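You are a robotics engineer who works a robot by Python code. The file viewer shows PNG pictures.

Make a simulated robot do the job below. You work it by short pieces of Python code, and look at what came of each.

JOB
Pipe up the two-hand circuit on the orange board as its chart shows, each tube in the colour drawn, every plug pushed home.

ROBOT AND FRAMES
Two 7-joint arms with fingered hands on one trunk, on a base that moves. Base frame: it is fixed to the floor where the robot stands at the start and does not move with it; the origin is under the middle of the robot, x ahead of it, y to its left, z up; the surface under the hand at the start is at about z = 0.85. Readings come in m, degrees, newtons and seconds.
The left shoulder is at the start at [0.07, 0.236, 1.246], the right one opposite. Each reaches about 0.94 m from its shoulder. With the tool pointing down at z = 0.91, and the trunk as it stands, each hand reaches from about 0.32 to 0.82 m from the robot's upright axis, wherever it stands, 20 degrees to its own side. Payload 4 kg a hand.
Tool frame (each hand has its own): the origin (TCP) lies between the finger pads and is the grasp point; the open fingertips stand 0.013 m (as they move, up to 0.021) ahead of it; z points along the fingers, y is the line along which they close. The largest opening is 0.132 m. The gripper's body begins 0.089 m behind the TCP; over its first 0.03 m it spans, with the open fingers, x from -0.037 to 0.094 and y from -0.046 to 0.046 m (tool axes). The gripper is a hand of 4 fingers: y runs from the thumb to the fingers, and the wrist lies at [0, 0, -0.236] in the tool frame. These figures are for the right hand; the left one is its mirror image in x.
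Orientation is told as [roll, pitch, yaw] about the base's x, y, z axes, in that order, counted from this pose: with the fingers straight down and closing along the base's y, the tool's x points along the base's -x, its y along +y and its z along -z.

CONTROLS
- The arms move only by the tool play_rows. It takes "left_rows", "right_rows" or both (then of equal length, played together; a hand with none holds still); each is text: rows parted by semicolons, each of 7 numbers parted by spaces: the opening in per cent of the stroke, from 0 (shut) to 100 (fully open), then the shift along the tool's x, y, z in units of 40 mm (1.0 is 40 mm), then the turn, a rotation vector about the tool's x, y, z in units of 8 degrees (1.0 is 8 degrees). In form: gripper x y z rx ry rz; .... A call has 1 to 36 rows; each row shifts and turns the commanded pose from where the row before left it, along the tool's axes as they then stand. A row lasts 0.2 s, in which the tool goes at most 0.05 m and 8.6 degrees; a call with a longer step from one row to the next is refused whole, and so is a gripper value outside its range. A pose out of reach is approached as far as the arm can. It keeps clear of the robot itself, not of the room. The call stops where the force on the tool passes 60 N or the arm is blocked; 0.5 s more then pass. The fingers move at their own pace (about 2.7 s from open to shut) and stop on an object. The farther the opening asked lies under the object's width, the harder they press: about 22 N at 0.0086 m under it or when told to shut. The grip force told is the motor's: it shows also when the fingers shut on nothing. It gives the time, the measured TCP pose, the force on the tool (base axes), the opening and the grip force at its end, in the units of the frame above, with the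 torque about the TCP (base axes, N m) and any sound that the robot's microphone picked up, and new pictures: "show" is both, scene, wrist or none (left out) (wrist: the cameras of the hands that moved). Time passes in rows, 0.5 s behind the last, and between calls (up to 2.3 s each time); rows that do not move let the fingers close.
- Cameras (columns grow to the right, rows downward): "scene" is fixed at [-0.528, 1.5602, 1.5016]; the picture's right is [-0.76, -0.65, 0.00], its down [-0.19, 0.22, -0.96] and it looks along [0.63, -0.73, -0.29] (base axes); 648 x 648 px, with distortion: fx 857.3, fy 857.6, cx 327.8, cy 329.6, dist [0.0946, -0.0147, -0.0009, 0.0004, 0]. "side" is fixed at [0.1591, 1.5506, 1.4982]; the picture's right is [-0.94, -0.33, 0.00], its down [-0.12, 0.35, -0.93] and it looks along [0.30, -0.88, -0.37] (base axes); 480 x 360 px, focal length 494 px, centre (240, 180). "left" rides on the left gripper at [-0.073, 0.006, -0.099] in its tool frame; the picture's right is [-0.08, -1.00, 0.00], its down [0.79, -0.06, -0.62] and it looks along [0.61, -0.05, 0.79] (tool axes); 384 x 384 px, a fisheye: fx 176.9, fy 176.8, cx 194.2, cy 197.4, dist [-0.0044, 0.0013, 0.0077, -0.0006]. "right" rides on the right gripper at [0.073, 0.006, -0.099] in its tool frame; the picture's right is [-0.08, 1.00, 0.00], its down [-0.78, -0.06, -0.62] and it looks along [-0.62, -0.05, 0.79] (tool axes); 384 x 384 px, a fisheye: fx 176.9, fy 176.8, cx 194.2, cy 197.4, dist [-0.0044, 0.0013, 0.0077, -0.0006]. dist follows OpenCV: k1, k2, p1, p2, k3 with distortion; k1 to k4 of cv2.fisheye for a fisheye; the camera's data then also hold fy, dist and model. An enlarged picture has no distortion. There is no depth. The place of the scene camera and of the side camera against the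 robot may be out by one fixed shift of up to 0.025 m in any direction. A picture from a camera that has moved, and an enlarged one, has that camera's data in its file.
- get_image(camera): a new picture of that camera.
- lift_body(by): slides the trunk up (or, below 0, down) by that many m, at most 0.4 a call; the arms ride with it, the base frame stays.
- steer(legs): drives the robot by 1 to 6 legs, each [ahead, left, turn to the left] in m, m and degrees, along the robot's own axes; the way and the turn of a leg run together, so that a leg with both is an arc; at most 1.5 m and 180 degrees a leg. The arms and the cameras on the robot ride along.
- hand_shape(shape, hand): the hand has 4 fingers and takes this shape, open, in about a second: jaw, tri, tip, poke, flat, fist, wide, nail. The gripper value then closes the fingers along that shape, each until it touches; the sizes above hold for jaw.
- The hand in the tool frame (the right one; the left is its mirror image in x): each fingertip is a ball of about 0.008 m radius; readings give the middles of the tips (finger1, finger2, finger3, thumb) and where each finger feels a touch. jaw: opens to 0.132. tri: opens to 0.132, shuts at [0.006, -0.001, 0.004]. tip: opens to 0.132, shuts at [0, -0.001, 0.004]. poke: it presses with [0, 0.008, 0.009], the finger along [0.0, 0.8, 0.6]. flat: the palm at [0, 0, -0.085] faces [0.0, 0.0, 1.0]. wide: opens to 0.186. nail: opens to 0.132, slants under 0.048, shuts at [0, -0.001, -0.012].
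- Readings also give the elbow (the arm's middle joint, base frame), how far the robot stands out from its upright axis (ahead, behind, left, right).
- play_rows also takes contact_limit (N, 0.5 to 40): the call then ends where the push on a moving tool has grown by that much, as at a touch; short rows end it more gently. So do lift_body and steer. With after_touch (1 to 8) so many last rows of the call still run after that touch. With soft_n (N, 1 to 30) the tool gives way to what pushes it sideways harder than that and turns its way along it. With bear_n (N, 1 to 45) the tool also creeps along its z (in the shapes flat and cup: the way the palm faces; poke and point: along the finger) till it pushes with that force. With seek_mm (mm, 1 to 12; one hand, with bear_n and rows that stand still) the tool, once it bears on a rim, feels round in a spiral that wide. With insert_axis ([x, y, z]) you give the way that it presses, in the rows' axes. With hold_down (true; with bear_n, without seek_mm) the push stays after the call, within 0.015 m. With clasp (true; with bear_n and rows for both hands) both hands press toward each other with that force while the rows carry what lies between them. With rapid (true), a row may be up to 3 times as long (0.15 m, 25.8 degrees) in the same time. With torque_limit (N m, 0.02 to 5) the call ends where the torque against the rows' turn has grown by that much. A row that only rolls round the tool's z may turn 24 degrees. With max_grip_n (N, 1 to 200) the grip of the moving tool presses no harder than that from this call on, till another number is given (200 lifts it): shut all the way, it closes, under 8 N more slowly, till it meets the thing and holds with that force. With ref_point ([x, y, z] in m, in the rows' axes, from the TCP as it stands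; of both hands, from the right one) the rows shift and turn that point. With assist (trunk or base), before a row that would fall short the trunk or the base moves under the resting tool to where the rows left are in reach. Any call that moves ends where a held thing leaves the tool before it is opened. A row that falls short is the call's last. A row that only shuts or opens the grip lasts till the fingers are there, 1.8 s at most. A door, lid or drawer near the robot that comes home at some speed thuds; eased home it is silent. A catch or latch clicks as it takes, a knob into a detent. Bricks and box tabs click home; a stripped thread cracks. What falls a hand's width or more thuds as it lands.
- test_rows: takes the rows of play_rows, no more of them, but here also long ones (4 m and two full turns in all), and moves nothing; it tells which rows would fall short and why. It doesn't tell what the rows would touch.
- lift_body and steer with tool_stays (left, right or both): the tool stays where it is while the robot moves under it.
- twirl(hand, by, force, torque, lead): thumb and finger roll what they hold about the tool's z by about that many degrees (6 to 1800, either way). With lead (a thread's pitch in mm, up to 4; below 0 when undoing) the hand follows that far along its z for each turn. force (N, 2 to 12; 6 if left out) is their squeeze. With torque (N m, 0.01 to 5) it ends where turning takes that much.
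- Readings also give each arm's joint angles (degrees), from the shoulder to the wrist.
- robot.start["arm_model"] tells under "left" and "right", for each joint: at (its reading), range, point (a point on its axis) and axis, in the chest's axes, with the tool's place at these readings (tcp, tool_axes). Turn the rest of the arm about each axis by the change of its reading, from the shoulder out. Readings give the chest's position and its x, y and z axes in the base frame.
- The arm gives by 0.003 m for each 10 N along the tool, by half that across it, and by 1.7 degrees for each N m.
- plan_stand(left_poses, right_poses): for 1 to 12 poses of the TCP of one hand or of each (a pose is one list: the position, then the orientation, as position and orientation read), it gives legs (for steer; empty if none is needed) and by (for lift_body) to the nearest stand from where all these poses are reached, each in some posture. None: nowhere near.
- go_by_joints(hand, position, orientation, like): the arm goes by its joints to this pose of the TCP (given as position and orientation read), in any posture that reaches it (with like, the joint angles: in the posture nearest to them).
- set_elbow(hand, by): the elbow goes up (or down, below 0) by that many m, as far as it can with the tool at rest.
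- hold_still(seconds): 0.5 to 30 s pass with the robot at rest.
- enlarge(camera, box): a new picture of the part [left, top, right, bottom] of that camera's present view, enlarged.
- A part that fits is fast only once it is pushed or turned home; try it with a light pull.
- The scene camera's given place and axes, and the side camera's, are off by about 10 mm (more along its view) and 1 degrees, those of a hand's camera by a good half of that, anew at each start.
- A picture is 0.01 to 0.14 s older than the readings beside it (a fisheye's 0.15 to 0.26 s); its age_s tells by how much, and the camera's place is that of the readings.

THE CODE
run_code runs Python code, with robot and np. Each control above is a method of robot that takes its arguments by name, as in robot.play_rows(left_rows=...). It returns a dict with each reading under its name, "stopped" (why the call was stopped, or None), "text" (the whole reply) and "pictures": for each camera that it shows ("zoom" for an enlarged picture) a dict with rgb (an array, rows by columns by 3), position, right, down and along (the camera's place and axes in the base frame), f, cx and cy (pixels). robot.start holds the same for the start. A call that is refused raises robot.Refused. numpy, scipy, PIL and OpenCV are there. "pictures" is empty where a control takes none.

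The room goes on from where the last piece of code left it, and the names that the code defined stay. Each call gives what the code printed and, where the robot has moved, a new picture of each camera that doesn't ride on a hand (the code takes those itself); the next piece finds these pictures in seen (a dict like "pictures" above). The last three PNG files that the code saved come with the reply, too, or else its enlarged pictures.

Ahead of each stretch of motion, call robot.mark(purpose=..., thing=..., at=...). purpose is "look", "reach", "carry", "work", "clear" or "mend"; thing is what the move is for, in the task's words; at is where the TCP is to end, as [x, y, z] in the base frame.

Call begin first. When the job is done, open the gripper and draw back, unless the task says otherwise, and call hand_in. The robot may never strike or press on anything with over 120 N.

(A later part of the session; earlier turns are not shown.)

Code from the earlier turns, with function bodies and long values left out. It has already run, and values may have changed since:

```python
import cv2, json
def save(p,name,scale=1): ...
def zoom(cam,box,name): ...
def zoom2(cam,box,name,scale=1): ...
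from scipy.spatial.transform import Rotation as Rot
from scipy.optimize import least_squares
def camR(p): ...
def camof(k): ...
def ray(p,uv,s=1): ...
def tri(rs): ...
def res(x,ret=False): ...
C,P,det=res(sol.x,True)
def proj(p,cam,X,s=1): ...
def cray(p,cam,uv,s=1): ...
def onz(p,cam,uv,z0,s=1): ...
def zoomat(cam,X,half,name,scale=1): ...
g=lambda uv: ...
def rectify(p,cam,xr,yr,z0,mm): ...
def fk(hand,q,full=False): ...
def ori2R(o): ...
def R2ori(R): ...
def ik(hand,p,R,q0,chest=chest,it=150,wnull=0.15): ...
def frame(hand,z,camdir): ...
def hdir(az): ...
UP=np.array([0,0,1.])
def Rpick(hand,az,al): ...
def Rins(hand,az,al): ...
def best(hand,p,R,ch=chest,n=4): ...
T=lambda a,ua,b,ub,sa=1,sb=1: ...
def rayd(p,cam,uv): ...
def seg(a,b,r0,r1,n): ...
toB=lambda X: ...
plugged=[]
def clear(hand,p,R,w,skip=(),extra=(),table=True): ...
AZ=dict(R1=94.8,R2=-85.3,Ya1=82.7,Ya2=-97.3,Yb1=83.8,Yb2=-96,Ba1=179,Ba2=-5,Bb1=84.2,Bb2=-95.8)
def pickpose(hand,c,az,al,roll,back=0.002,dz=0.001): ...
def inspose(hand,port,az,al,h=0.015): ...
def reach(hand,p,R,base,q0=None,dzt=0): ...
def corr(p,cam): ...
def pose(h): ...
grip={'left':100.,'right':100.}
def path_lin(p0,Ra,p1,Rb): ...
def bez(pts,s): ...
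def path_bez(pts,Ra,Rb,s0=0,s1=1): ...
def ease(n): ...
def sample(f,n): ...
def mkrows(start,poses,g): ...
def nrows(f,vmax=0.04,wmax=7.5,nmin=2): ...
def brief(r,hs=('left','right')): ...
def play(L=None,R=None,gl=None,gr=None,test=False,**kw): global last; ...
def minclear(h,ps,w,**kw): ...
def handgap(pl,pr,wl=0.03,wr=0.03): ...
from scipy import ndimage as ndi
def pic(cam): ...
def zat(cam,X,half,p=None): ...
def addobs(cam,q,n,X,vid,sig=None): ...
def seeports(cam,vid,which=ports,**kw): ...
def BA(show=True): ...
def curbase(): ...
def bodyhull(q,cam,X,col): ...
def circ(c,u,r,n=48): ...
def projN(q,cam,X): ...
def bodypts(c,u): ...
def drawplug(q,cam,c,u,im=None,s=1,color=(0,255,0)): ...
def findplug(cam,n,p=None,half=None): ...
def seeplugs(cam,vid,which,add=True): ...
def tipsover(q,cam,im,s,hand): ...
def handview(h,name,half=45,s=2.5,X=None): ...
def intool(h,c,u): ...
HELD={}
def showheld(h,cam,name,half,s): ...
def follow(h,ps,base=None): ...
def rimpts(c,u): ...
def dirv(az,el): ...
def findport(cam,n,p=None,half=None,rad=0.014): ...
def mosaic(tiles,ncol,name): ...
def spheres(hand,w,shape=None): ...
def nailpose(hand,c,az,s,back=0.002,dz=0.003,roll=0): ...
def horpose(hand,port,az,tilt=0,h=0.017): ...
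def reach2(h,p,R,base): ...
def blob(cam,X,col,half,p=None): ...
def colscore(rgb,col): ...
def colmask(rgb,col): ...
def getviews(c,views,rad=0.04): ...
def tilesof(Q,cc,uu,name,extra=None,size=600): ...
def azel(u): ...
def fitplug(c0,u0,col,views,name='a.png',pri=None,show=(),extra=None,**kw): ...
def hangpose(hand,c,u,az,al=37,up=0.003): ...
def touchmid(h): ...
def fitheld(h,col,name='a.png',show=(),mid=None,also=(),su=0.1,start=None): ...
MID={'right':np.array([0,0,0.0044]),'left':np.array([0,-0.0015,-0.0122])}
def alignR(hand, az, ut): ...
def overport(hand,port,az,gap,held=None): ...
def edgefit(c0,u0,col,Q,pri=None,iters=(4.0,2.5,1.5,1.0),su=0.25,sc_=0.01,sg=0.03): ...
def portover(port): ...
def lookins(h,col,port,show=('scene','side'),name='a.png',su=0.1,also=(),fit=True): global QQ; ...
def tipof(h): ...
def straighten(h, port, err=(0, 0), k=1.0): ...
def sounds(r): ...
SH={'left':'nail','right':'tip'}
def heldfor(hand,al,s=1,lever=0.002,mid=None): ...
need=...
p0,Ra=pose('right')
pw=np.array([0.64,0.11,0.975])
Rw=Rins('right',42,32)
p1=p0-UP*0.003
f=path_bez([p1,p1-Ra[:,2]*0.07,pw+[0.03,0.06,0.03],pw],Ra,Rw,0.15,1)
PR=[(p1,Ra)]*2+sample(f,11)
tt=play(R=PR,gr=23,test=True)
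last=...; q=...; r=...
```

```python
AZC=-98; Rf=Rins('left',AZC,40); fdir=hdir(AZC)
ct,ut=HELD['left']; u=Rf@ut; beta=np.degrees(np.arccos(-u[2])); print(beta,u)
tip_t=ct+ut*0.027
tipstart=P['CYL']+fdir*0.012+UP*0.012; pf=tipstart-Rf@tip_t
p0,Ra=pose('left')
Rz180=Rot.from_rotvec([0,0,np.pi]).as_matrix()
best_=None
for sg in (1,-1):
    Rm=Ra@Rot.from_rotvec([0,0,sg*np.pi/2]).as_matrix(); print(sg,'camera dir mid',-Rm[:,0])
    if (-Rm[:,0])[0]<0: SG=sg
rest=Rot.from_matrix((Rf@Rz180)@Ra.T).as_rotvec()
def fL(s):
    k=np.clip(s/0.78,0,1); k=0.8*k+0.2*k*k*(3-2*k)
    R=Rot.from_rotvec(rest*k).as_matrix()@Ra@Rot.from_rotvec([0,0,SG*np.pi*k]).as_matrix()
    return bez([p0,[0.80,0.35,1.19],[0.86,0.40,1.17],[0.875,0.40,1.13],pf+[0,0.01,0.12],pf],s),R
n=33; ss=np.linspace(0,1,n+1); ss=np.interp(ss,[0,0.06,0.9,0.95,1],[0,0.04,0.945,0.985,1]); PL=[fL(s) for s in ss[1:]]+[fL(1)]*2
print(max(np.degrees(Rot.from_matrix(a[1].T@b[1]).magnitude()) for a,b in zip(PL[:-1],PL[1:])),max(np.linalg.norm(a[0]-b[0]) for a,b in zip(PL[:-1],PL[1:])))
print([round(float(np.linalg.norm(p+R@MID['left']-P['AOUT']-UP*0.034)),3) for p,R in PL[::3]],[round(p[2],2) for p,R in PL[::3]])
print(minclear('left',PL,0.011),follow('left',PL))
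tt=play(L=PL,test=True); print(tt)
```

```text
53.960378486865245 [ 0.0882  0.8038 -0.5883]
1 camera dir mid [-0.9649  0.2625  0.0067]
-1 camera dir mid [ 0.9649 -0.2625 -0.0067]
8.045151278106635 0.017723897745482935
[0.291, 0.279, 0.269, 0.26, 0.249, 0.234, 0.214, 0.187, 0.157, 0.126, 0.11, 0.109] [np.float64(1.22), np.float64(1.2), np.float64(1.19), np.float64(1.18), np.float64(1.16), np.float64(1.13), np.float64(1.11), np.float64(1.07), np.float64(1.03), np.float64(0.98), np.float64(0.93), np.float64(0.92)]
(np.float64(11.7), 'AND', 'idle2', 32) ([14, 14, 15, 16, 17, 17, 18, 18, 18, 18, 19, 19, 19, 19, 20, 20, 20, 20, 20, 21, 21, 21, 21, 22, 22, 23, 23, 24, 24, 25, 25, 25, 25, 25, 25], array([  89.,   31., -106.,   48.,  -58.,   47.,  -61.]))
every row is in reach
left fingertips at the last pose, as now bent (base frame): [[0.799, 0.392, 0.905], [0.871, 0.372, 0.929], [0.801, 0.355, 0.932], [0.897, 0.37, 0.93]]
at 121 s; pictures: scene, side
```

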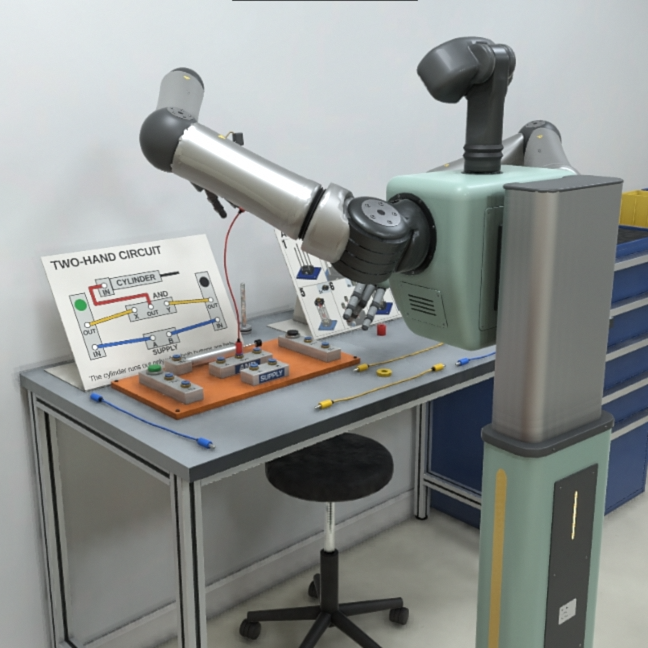

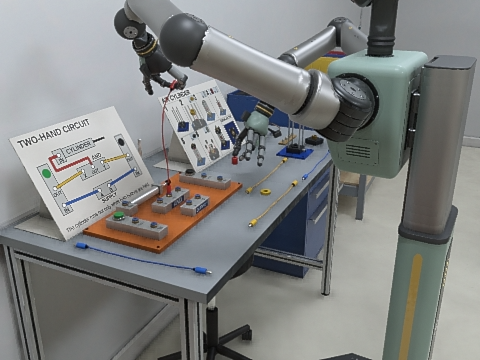

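```python
import inspect
names=['play','sample','path_lin','path_bez','nrows','brief','Rpick','Rins','nailpose','horpose','hangpose','overport','heldfor','straighten','tipof','intool','clear','minclear','handgap','reach','reach2','follow','lookins','fitheld','fitplug','findplug','zat','save','mosaic','handview','tipsover','pic']
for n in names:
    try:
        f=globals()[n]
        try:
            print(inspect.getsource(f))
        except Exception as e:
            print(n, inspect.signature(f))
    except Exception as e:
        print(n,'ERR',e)
print(HELD,MID,SH,grip)
print(len(PL), PL[-1][0], R2ori(PL[-1][1]))
```

```text
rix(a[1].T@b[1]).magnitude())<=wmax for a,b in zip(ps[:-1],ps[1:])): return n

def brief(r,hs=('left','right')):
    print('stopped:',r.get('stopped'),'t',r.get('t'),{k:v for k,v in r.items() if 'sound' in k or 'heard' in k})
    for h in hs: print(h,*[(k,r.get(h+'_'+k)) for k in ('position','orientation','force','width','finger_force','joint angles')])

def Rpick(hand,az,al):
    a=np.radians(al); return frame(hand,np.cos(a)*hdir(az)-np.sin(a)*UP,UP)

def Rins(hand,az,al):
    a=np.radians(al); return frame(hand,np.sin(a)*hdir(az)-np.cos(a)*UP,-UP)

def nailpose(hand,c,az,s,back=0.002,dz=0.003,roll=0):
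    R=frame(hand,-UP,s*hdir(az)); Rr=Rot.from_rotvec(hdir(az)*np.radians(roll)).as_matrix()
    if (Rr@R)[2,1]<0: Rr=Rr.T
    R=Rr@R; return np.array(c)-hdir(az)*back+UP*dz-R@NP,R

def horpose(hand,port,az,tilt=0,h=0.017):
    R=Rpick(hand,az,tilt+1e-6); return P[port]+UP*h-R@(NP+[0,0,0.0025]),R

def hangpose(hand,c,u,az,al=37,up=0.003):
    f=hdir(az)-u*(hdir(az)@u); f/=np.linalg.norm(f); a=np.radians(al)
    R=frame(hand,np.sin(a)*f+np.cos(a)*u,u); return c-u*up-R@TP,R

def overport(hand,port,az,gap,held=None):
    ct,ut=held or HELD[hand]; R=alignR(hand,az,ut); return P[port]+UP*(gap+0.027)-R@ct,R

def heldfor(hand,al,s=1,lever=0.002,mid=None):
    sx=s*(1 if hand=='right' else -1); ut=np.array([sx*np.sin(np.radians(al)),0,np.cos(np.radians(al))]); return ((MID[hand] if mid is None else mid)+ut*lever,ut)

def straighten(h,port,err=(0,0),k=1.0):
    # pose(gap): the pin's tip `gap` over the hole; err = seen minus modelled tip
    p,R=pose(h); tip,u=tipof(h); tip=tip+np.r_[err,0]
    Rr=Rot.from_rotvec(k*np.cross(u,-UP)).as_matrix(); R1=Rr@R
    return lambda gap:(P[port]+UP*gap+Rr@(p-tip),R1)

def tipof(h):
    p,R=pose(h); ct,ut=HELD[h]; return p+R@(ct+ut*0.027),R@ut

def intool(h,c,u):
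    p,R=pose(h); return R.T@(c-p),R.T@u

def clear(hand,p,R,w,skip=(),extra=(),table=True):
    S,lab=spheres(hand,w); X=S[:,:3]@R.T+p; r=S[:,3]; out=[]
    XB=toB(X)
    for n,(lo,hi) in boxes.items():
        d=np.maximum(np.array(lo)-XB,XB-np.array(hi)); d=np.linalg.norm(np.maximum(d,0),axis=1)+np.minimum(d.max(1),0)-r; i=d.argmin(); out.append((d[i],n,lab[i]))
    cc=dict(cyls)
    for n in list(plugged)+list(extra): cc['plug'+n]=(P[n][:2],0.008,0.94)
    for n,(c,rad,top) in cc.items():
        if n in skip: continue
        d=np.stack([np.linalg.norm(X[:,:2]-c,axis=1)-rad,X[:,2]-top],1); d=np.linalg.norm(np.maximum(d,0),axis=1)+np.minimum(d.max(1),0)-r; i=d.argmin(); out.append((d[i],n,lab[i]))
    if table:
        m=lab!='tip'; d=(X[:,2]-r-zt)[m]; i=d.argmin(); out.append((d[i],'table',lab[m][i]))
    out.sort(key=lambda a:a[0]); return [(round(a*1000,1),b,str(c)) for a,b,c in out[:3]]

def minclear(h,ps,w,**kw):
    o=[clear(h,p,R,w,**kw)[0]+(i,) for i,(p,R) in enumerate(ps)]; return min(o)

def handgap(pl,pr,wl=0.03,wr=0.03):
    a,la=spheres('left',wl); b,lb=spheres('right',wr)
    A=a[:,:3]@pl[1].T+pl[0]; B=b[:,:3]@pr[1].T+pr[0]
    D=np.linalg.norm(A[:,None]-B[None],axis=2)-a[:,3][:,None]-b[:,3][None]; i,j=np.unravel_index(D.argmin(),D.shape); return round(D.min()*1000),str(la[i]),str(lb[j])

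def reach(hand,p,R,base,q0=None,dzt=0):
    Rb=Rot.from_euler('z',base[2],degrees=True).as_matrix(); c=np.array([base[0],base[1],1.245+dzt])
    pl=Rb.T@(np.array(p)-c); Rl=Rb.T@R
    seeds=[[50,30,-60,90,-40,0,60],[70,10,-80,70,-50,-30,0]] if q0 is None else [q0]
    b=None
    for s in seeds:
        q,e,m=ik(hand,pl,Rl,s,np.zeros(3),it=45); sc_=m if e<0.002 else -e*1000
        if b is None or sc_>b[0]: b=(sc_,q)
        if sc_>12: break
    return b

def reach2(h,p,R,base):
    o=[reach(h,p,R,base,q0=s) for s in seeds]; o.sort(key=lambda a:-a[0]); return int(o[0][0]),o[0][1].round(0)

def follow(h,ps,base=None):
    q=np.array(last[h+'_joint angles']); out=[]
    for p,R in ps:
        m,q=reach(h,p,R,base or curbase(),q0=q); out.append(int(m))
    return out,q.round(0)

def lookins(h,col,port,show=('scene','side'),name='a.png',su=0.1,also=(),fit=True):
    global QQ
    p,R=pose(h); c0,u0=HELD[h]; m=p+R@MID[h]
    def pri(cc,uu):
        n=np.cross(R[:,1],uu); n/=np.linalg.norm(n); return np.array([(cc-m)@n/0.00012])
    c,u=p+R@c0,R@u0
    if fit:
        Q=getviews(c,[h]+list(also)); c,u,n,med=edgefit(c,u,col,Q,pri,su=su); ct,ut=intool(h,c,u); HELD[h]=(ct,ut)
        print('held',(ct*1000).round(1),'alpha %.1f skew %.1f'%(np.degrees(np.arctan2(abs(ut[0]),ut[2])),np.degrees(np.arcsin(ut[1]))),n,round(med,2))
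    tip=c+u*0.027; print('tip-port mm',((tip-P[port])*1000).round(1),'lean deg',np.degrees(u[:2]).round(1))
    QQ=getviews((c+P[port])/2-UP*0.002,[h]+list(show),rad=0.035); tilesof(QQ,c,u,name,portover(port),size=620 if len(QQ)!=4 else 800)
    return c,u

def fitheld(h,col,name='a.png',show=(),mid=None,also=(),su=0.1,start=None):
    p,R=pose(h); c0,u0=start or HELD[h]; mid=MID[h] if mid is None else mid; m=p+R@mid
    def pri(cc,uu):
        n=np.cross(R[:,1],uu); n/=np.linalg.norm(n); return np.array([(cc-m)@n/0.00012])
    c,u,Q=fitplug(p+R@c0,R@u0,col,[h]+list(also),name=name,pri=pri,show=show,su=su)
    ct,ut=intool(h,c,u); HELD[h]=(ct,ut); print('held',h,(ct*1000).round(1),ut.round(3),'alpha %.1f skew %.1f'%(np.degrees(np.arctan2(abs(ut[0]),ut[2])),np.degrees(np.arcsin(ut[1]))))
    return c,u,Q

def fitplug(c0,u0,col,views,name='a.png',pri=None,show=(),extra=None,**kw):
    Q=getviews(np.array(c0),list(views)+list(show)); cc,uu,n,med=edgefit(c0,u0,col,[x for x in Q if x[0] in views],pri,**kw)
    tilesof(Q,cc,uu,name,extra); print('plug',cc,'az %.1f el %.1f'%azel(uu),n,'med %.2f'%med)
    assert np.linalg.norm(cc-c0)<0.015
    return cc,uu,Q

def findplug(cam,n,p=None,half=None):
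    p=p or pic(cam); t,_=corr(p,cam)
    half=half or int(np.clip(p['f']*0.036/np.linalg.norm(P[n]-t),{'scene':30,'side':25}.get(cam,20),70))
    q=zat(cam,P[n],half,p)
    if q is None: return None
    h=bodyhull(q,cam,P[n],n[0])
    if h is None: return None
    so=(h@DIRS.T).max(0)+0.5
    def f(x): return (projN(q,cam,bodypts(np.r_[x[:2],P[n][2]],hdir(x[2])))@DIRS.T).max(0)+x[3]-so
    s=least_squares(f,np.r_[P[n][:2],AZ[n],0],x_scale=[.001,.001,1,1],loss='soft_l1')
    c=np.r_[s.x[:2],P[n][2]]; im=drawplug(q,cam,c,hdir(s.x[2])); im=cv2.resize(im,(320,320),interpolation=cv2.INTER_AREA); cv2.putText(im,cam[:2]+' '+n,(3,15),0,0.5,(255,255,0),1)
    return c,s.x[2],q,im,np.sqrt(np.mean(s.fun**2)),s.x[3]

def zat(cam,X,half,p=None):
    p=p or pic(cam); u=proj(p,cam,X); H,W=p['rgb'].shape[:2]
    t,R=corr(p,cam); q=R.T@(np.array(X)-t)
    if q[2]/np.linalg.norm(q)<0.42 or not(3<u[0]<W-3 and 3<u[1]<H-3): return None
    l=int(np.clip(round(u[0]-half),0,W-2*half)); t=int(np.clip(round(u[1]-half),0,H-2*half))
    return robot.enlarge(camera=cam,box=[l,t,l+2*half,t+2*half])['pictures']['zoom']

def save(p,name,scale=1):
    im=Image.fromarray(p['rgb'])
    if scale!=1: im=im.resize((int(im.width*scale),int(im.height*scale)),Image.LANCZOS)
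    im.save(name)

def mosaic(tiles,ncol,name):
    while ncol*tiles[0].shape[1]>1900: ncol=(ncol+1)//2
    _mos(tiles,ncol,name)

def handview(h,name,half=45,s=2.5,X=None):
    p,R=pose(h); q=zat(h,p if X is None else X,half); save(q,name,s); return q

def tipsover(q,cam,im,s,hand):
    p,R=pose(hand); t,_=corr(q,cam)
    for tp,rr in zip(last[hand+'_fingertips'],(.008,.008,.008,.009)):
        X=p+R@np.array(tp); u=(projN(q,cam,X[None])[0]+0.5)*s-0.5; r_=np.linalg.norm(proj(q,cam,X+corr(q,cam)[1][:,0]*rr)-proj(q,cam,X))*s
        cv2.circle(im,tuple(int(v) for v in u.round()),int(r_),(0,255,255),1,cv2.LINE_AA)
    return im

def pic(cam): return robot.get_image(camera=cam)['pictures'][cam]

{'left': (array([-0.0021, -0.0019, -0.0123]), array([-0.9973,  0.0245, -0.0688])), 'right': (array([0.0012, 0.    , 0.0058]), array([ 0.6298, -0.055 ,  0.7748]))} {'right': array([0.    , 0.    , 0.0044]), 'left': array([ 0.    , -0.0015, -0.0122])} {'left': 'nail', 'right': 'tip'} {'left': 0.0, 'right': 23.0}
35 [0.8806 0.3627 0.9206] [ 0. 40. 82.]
at 121 s; pictures: none, as the robot has not moved
```

```python
save(pic('scene'),'a.png',1.5); save(pic('side'),'b.png',2)
```

```text
at 121 s; pictures: a.png, b.png
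```

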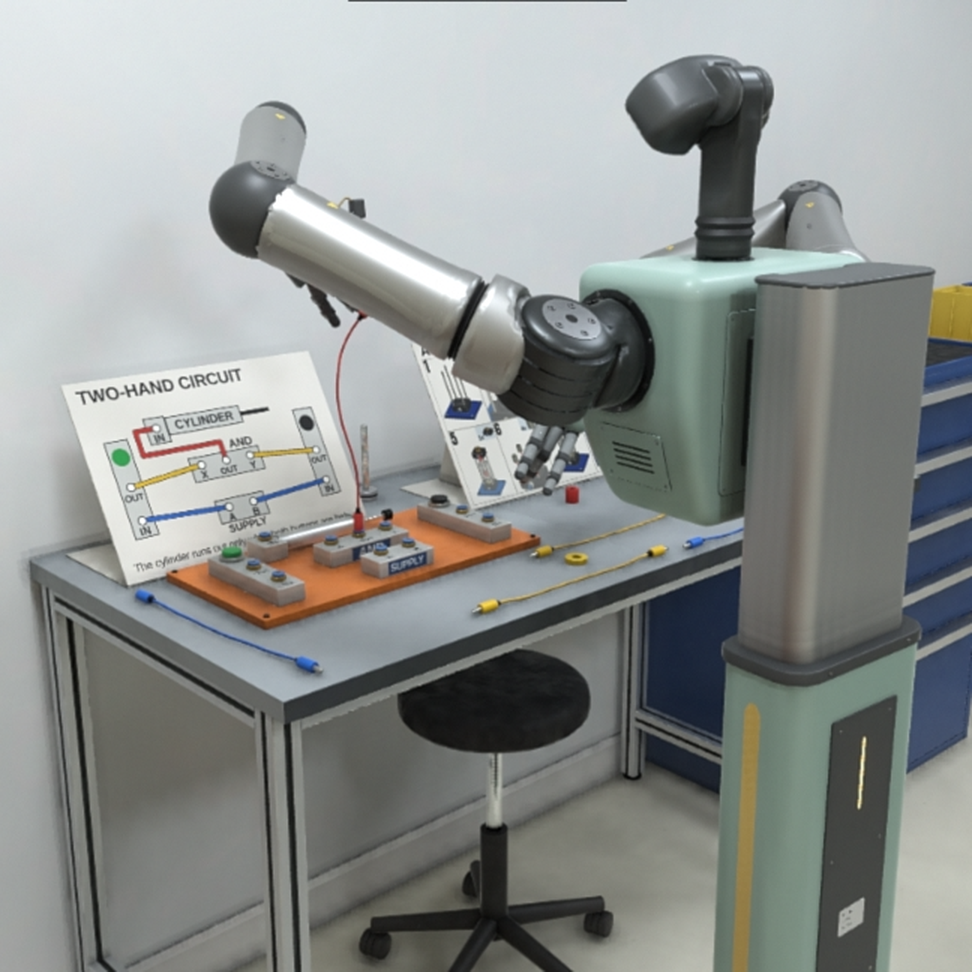

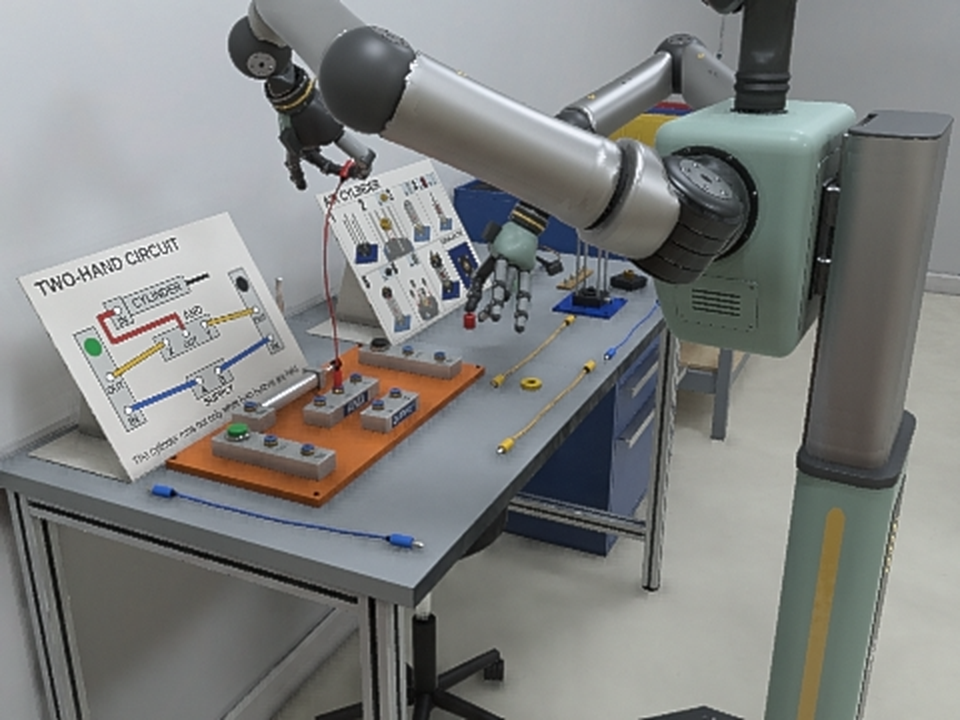

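```python
print(play(L=PL,test=True)[:300])
robot.mark(purpose='carry',thing='red tube plug to CYLINDER IN',at=[float(v) for v in PL[-1][0]])
r=play(L=PL); brief(r,('left',)); print(sounds(r))
c,u=lookins('left','R','CYL',fit=False)
```

```text
every row is in reach
left fingertips at the last pose, as now bent (base frame): [[0.799, 0.392, 0.905], [0.871, 0.372, 0.929], [0.801, 0.355, 0.932], [0.897, 0.37, 0.93]]
stopped: None t 129.1 {}
left ('position', [0.8814, 0.3651, 0.9197]) ('orientation', [-0.2, 39.8, 82.2]) ('force', [0.3, 0.3, 0.0]) ('width', 0.0083) ('finger_force', 11.8) ('joint angles', [99.6, 34.4, -130.3, 61.5, -26.9, 52.7, -35.0])
[]
tip-port mm [-1.  -9.4 11.2] lean deg [ 4.9 46.2]
at 129 s; pictures: scene, side, a.png
```

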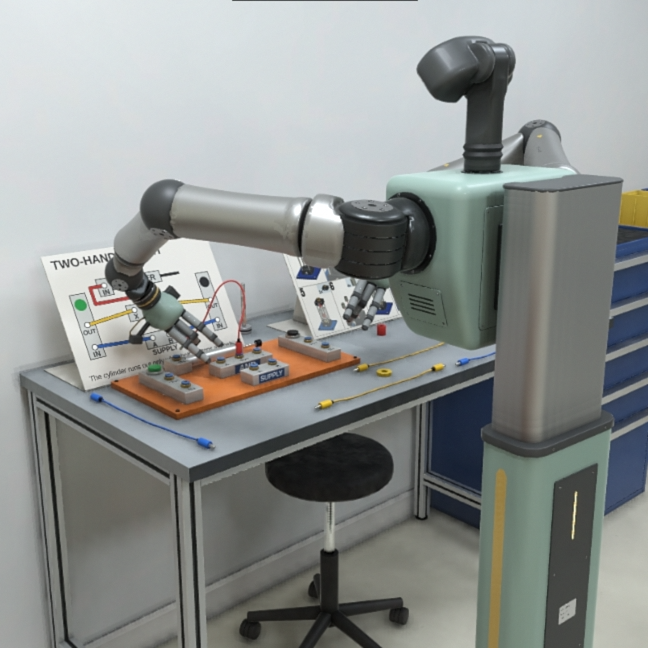

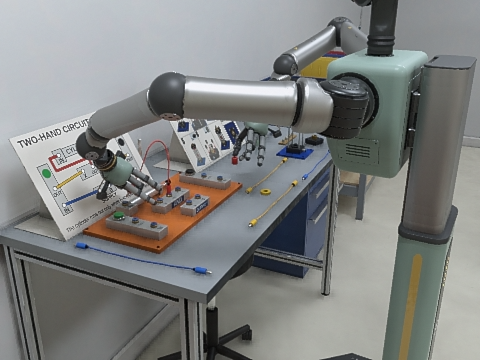

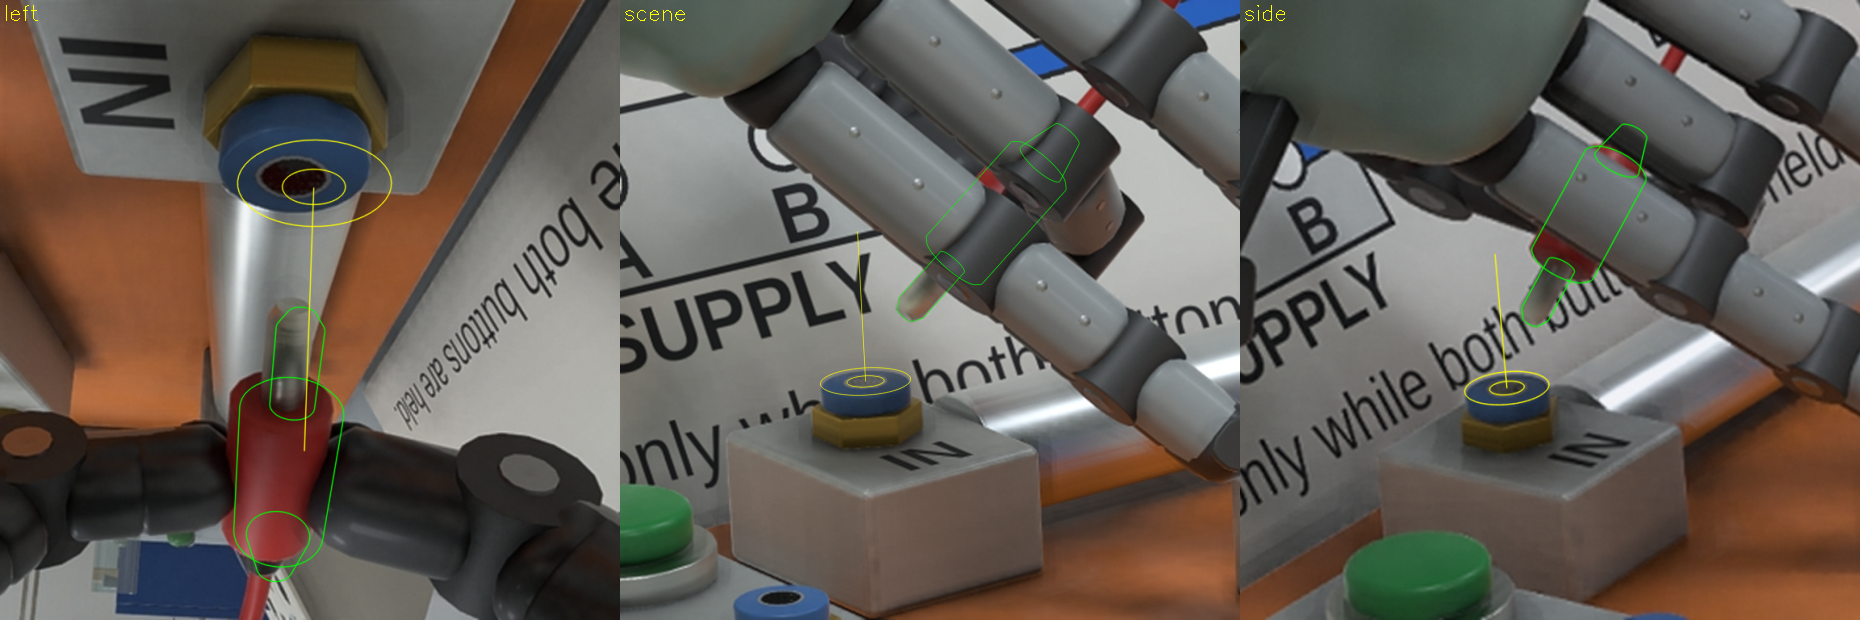

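```python
last=robot.hold_still(seconds=0.5); brief(last,('left',))
c,u=lookins('left','R','CYL',fit=True,also=(),su=0.05)
print(last['text'][:1500])
```

```text
stopped: None t 130.0 {}
left ('position', [0.8815, 0.3651, 0.9199]) ('orientation', [-0.2, 39.8, 82.2]) ('force', [0.3, 0.5, 0.5]) ('width', 0.0082) ('finger_force', 12.0) ('joint angles', [99.6, 34.4, -130.3, 61.5, -26.9, 52.7, -35.0])
held [ -3.4  -0.  -12.3] alpha 91.2 skew -0.0 [69, array([-0.022])] 0.06
tip-port mm [-2.2 -9.1  9.5] lean deg [ 6.1 44.4]
t: 130.0
left_position: [0.8815, 0.3651, 0.9199]
left_orientation: [-0.2, 39.8, 82.2]
left_force: [0.3, 0.5, 0.5]
left_mean force: [-0.39, 0.23, -0.27]
left_wrist_torque: [-0.04, -0.02, 0.02]
left_width: 0.0082
left_finger_force: 12.0
left_shape: nail
left_fingertips: [[-0.0229, 0.085, 0.0013], [-0.0005, 0.0117, -0.0107], [0.0225, 0.0774, 0.0036], [-0.0003, -0.016, -0.012]]
left_touch: [-, [0.0006, 0.0051, -0.0113], -, [0.0, -0.0094, -0.0123]]
left_joint angles: [99.6, 34.4, -130.3, 61.5, -26.9, 52.7, -35.0]
left_elbow: [0.6033, 0.623, 1.2705]
right_position: [0.6396, 0.1082, 0.9761]
right_orientation: [0.2, -32.1, 41.8]
right_force: [0.2, -0.1, 0.5]
right_mean force: [0.06, 0.14, -0.07]
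right_wrist_torque: [0.01, -0.02, 0.01]
right_width: 0.0306
right_finger_force: 0.0
right_shape: tip
right_fingertips: [[0.0233, 0.102, -0.0116], [0.0004, 0.0236, 0.0043], [-0.0225, 0.1013, -0.0111], [0.0006, -0.0252, 0.0039]]
right_joint angles: [116.4, 47.9, -122.0, 130.3, -41.1, -8.8, 25.9]
right_elbow: [0.3875, -0.239, 1.339]
trunk travel left (down, up): [-0.721, 0.219]
robot x, y, heading: [0.1727, 0.2842, -9.8]
stands out: [0.757, 0.288, 0.493, 0.554]
chest position: [0.1744, 0.2821, 1.2417]
chest axes: [[0.9848, -0.1737, -0.004], [0.1737, 0.9848, -0.0002], [0.0039, -0.0005, 1.0]]
at 130 s; pictures: scene, side, a.png
```

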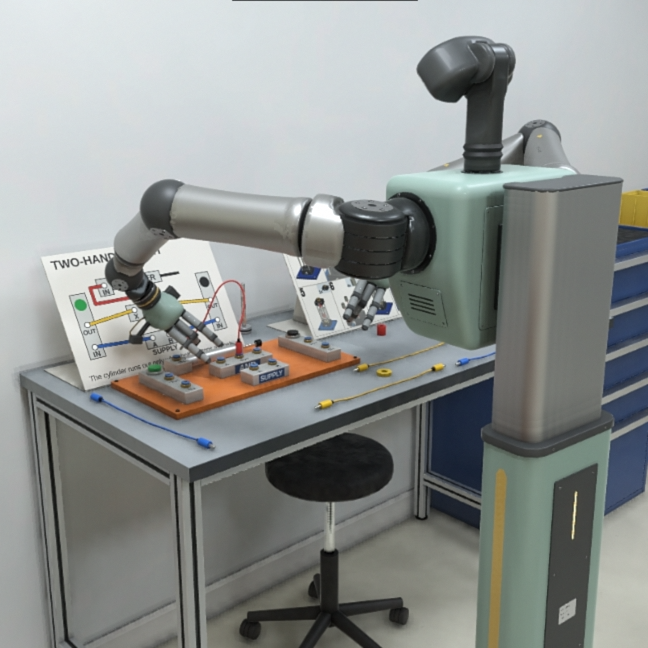

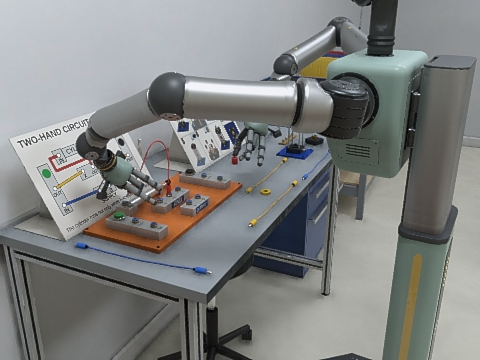

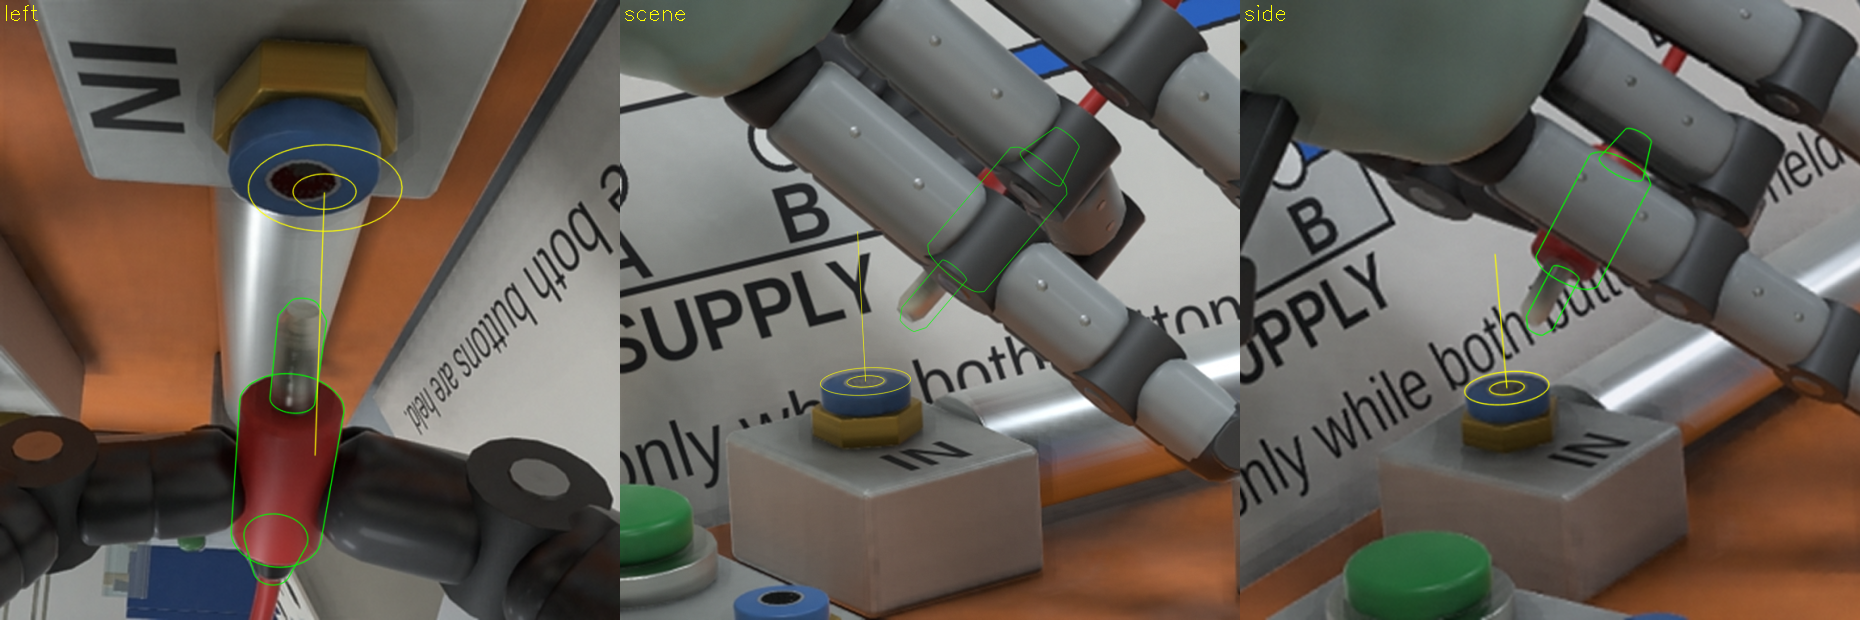

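```python
def holepx(q,cam,X,rad=0.0075):
    u=proj(q,cam,X); pxmm=np.linalg.norm(proj(q,cam,X+corr(q,cam)[1][:,0]*0.001)-u)
    rgb=cv2.GaussianBlur(q['rgb'],(0,0),0.7).astype(float); b=rgb[...,2]
    yy,xx=np.mgrid[:b.shape[0],:b.shape[1]]; near=np.hypot(xx-u[0],yy-u[1])<rad*1000*pxmm
    blue=near&(rgb[...,2]>rgb[...,0]*1.35)&(b>40)
    if blue.sum()<10: return None
    lv=np.median(b[blue]); dark=near&(b<lv*0.5)
    lab,n=ndi.label(dark)
    if n==0: return None
    best=None
    for i in range(1,n+1):
        m=lab==i; cc=np.array([xx[m].mean(),yy[m].mean()]); a=m.sum()/pxmm**2
        if a>3 and (best is None or np.linalg.norm(cc-u)<best[0]): best=(np.linalg.norm(cc-u),cc,a)
    return None if best is None else (best[1],best[2],pxmm)
for cam,q in QQ:
    o=holepx(q,cam,P['CYL']); print(cam,o, None if o is None else ((o[0]-proj(q,cam,P['CYL']))/o[2]).round(2))
def portfit(port,Q,X0=None,sz=0.0007):
    X0=P[port] if X0 is None else X0
    obs=[(cam,q,holepx(q,cam,X0)) for cam,q in Q]; obs=[o for o in obs if o[2] is not None]
    def f(x): return np.concatenate([(proj(q,cam,x)-o[0])/o[2]/0.4 for cam,q,o in obs]+[[(x[2]-X0[2])/sz]])
    s=least_squares(f,X0,x_scale=.001); return s.x,s.fun.round(1)
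x,res=portfit('CYL',QQ); print((x-P['CYL'])*1000,res)
```

```text
left (array([187.307, 111.769]), np.float64(21.706865259924015), np.float64(5.559845263211315)) [-2.37 -1.24]
scene (array([259.5588, 435.1127]), np.float64(6.8057307618495795), np.float64(5.474919042002284)) [0.62 6.75]
side None None
[-2.6695  0.7963 -3.1448] [-0.5 -5.1  1.6 -7.6 -4.5]
at 130 s; pictures: none, as the robot has not moved
```

```python
HELD['left']=(np.array([-0.0021,-0.0019,-0.0123]),np.array([-0.9973,0.0245,-0.0688]))
d=dict(QQ)
obs={'left':np.array([187.3,111.8])+5.56*np.array([0.5,0.9]),'scene':proj(d['scene'],'scene',P['CYL']),'side':proj(d['side'],'side',P['CYL'])}
def f(x): 
    o=[]
    for cam,q in QQ:
        pxmm=np.linalg.norm(proj(q,cam,x+corr(q,cam)[1][:,0]*0.001)-proj(q,cam,x)); o.append((proj(q,cam,x)-obs[cam])/pxmm/(0.3 if cam=='left' else 0.5))
    return np.concatenate(o)
s=least_squares(f,P['CYL'],x_scale=.001); print((s.x-P['CYL'])*1000,s.fun.round(1))
CY=s.x.copy()
p,R=pose('left'); tip,u=tipof('left'); m=p+R@MID['left']
print('tip',(tip-CY)*1000,'pinch',(m-CY)*1000,'u',u, 'len',np.linalg.norm(tip-m))
fd=np.cross(R[:,1],UP); fd/=np.linalg.norm(fd); fd*=np.sign(fd@fdir); lat=np.cross(UP,fd); print(fd,lat,'y axis',R[:,1])
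b0=np.degrees(np.arctan2(-(u@fd),-u[2])); print('beta',b0,'lat tip',(tip-CY)@lat*1000,'lat u',u@lat)
def arcpose(beta,zc=-0.0022,sc=0.0085,Lp=0.029):
    b=np.radians(beta); t=CY+fd*(sc+0.003*np.cos(b))+UP*(zc-0.003*np.sin(b)); mm=t+(fd*np.sin(b)+UP*np.cos(b))*Lp
    return mm+lat*((m-tip)@lat)-R@MID['left'],R
for b in (54,40,25,10,0,-4): print(b,arcpose(b)[0],clear('left',*arcpose(b),0.012,skip=('CYL',)))
```

```text
[-1.7272  1.8542  0.8543] [ 0.2  0.2 -0.7 -0.   0.9  0.3]
tip [  0.7311 -11.3099  10.4962] pinch [ -2.1996 -34.682   27.5734] u [ 0.0854  0.8061 -0.5856] len 0.02909421101215841
[-0.1335 -0.991   0.    ] [ 0.991  -0.1335  0.    ] y axis [-0.991   0.1335 -0.0027]
beta 54.14324324453515 lat tip 2.234460860232802 lat u -0.022929642635205104
54 [0.8794 0.3663 0.9047] [(np.float64(13.7), 'CYLb', 'tip'), (np.float64(16.4), 'green', 'cam'), (np.float64(18.8), 'AND', 'idle')]
40 [0.88   0.3706 0.9104] [(np.float64(19.3), 'CYLb', 'tip'), (np.float64(21.9), 'green', 'cam'), (np.float64(25.0), 'AND', 'idle')]
25 [0.8808 0.3765 0.9151] [(np.float64(24.1), 'CYLb', 'tip'), (np.float64(27.0), 'green', 'cam'), (np.float64(32.5), 'AND', 'idle')]
10 [0.8817 0.3834 0.9182] [(np.float64(27.1), 'CYLb', 'tip'), (np.float64(31.2), 'green', 'cam'), (np.float64(40.1), 'AND', 'idle')]
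0 [0.8824 0.3884 0.9191] [(np.float64(28.0), 'CYLb', 'tip'), (np.float64(33.4), 'green', 'cam'), (np.float64(40.0), 'G', 'idle')]
-4 [0.8826 0.3904 0.9193] [(np.float64(28.2), 'CYLb', 'tip'), (np.float64(34.1), 'green', 'cam'), (np.float64(38.7), 'G', 'idle')]
at 130 s; pictures: none, as the robot has not moved
```

```python
P['CYL']=CY-np.array([0,0,0.0004])
p0,R=pose('left'); a=arcpose(54)[0]+fd*0.002
ps=[(p0+(a-p0)*s,R) for s in (0.2,0.55,0.85,1.0)]+[arcpose(b) for b in (52,46,39,32,25,18,11,5,0,-2)]
ps+= [ps[-1]]*2
robot.mark(purpose='work',thing='red plug: set it upright at CYLINDER IN',at=[float(v) for v in ps[-1][0]])
r=play(L=ps,contact_limit=5); brief(r,('left',)); print(sounds(r), r['left_touch'])
HELD_old=HELD['left']
HELD['left']=heldfor('left',40); print(HELD['left'])
c,u=lookins('left','R','CYL',fit=False)
```

```text
stopped: None t 133.5 {}
left ('position', [0.8823, 0.3883, 0.9204]) ('orientation', [-0.2, 39.8, 82.2]) ('force', [0.2, 0.8, 0.3]) ('width', 0.008) ('finger_force', 11.7) ('joint angles', [99.9, 35.9, -131.5, 60.8, -27.1, 54.4, -36.8])
[] [None, [-0.0001, 0.0053, -0.0111], None, [-0.0001, -0.0091, -0.0123]]
(array([-0.0013, -0.0015, -0.0107]), array([-0.6428,  0.    ,  0.766 ]))
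tip-port mm [ -1.3 -11.4  -0.5] lean deg [0.2 0.2]
at 134 s; pictures: scene, side, a.png
```

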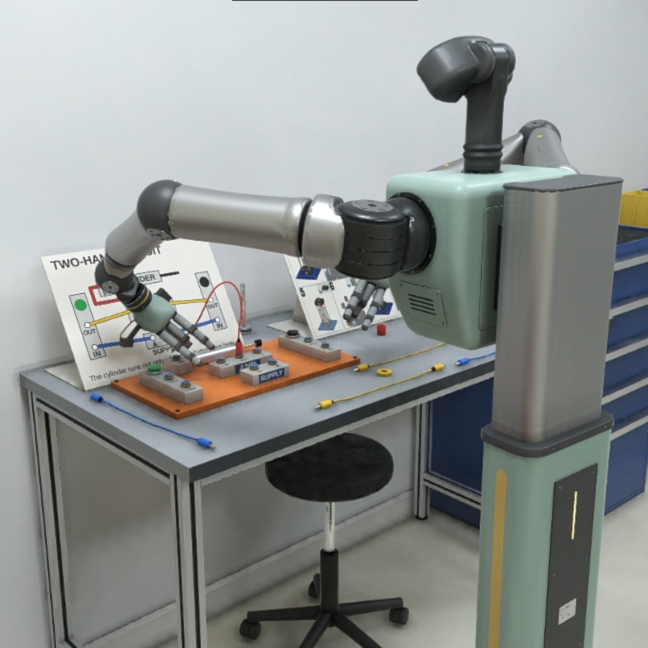

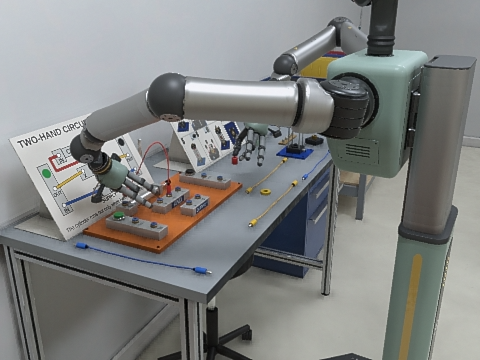

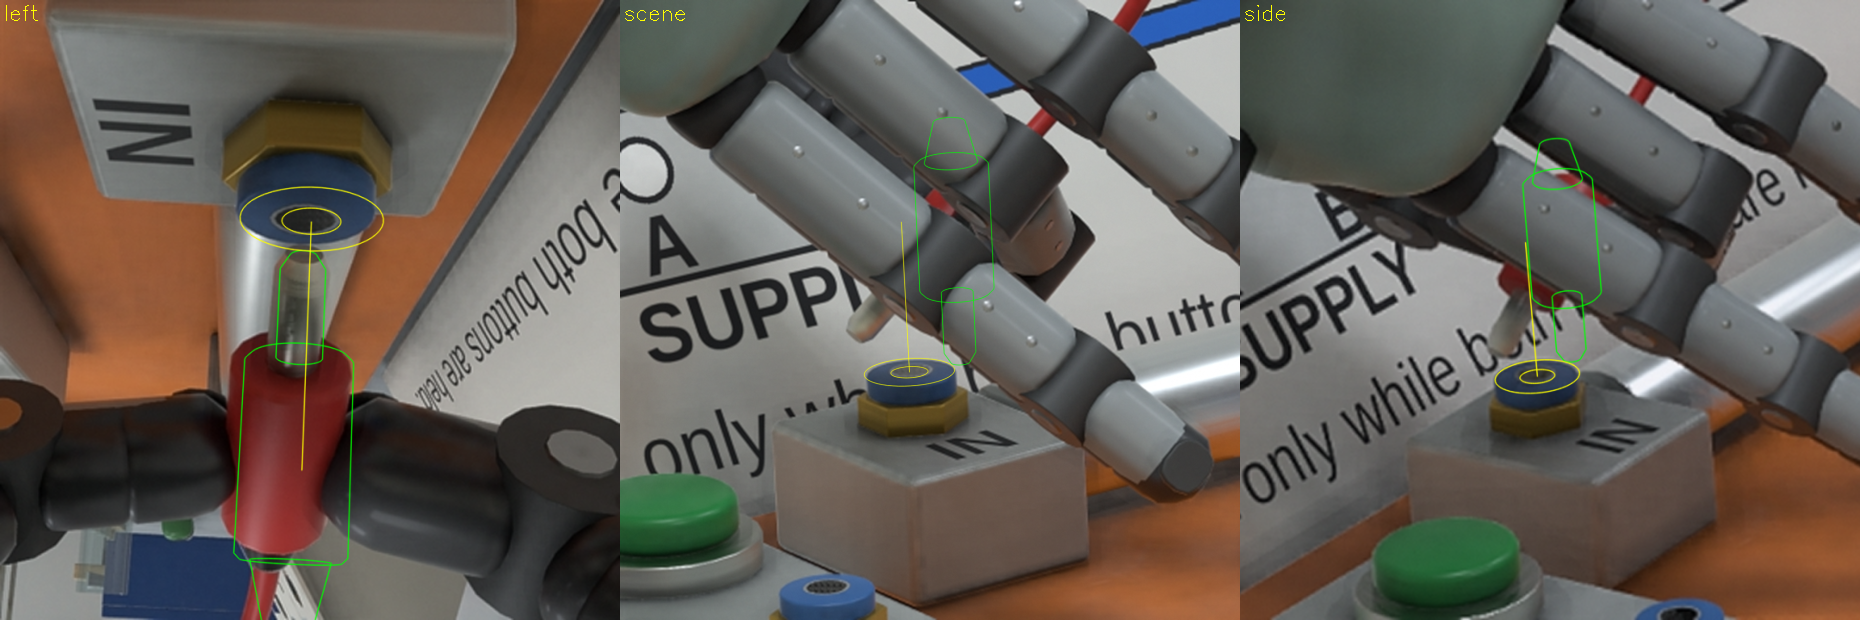

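```python
p,R=pose('left')
tiles=[]
for al in (94,87,80):
    ct,ut=heldfor('left',al); c,u=p+R@ct,R@ut
    for cam,q in QQ[1:]:
        im=drawplug(q,cam,c,u,s=2); H,W=im.shape[:2]; im=cv2.resize(im[:,(W-H)//2:(W+H)//2],(600,600),interpolation=cv2.INTER_AREA); cv2.putText(im,cam+str(al),(3,20),0,0.7,(255,255,0),1); tiles.append(im)
mosaic(tiles[0::2]+tiles[1::2],3,'a.png')
q=zat('side',P['CYL']+UP*0.008,12); save(q,'b.png',3)
q=zat('scene',P['CYL']+UP*0.008,14); save(q,'c.png',3)
```

```text
at 134 s; pictures: a.png, b.png, c.png
```

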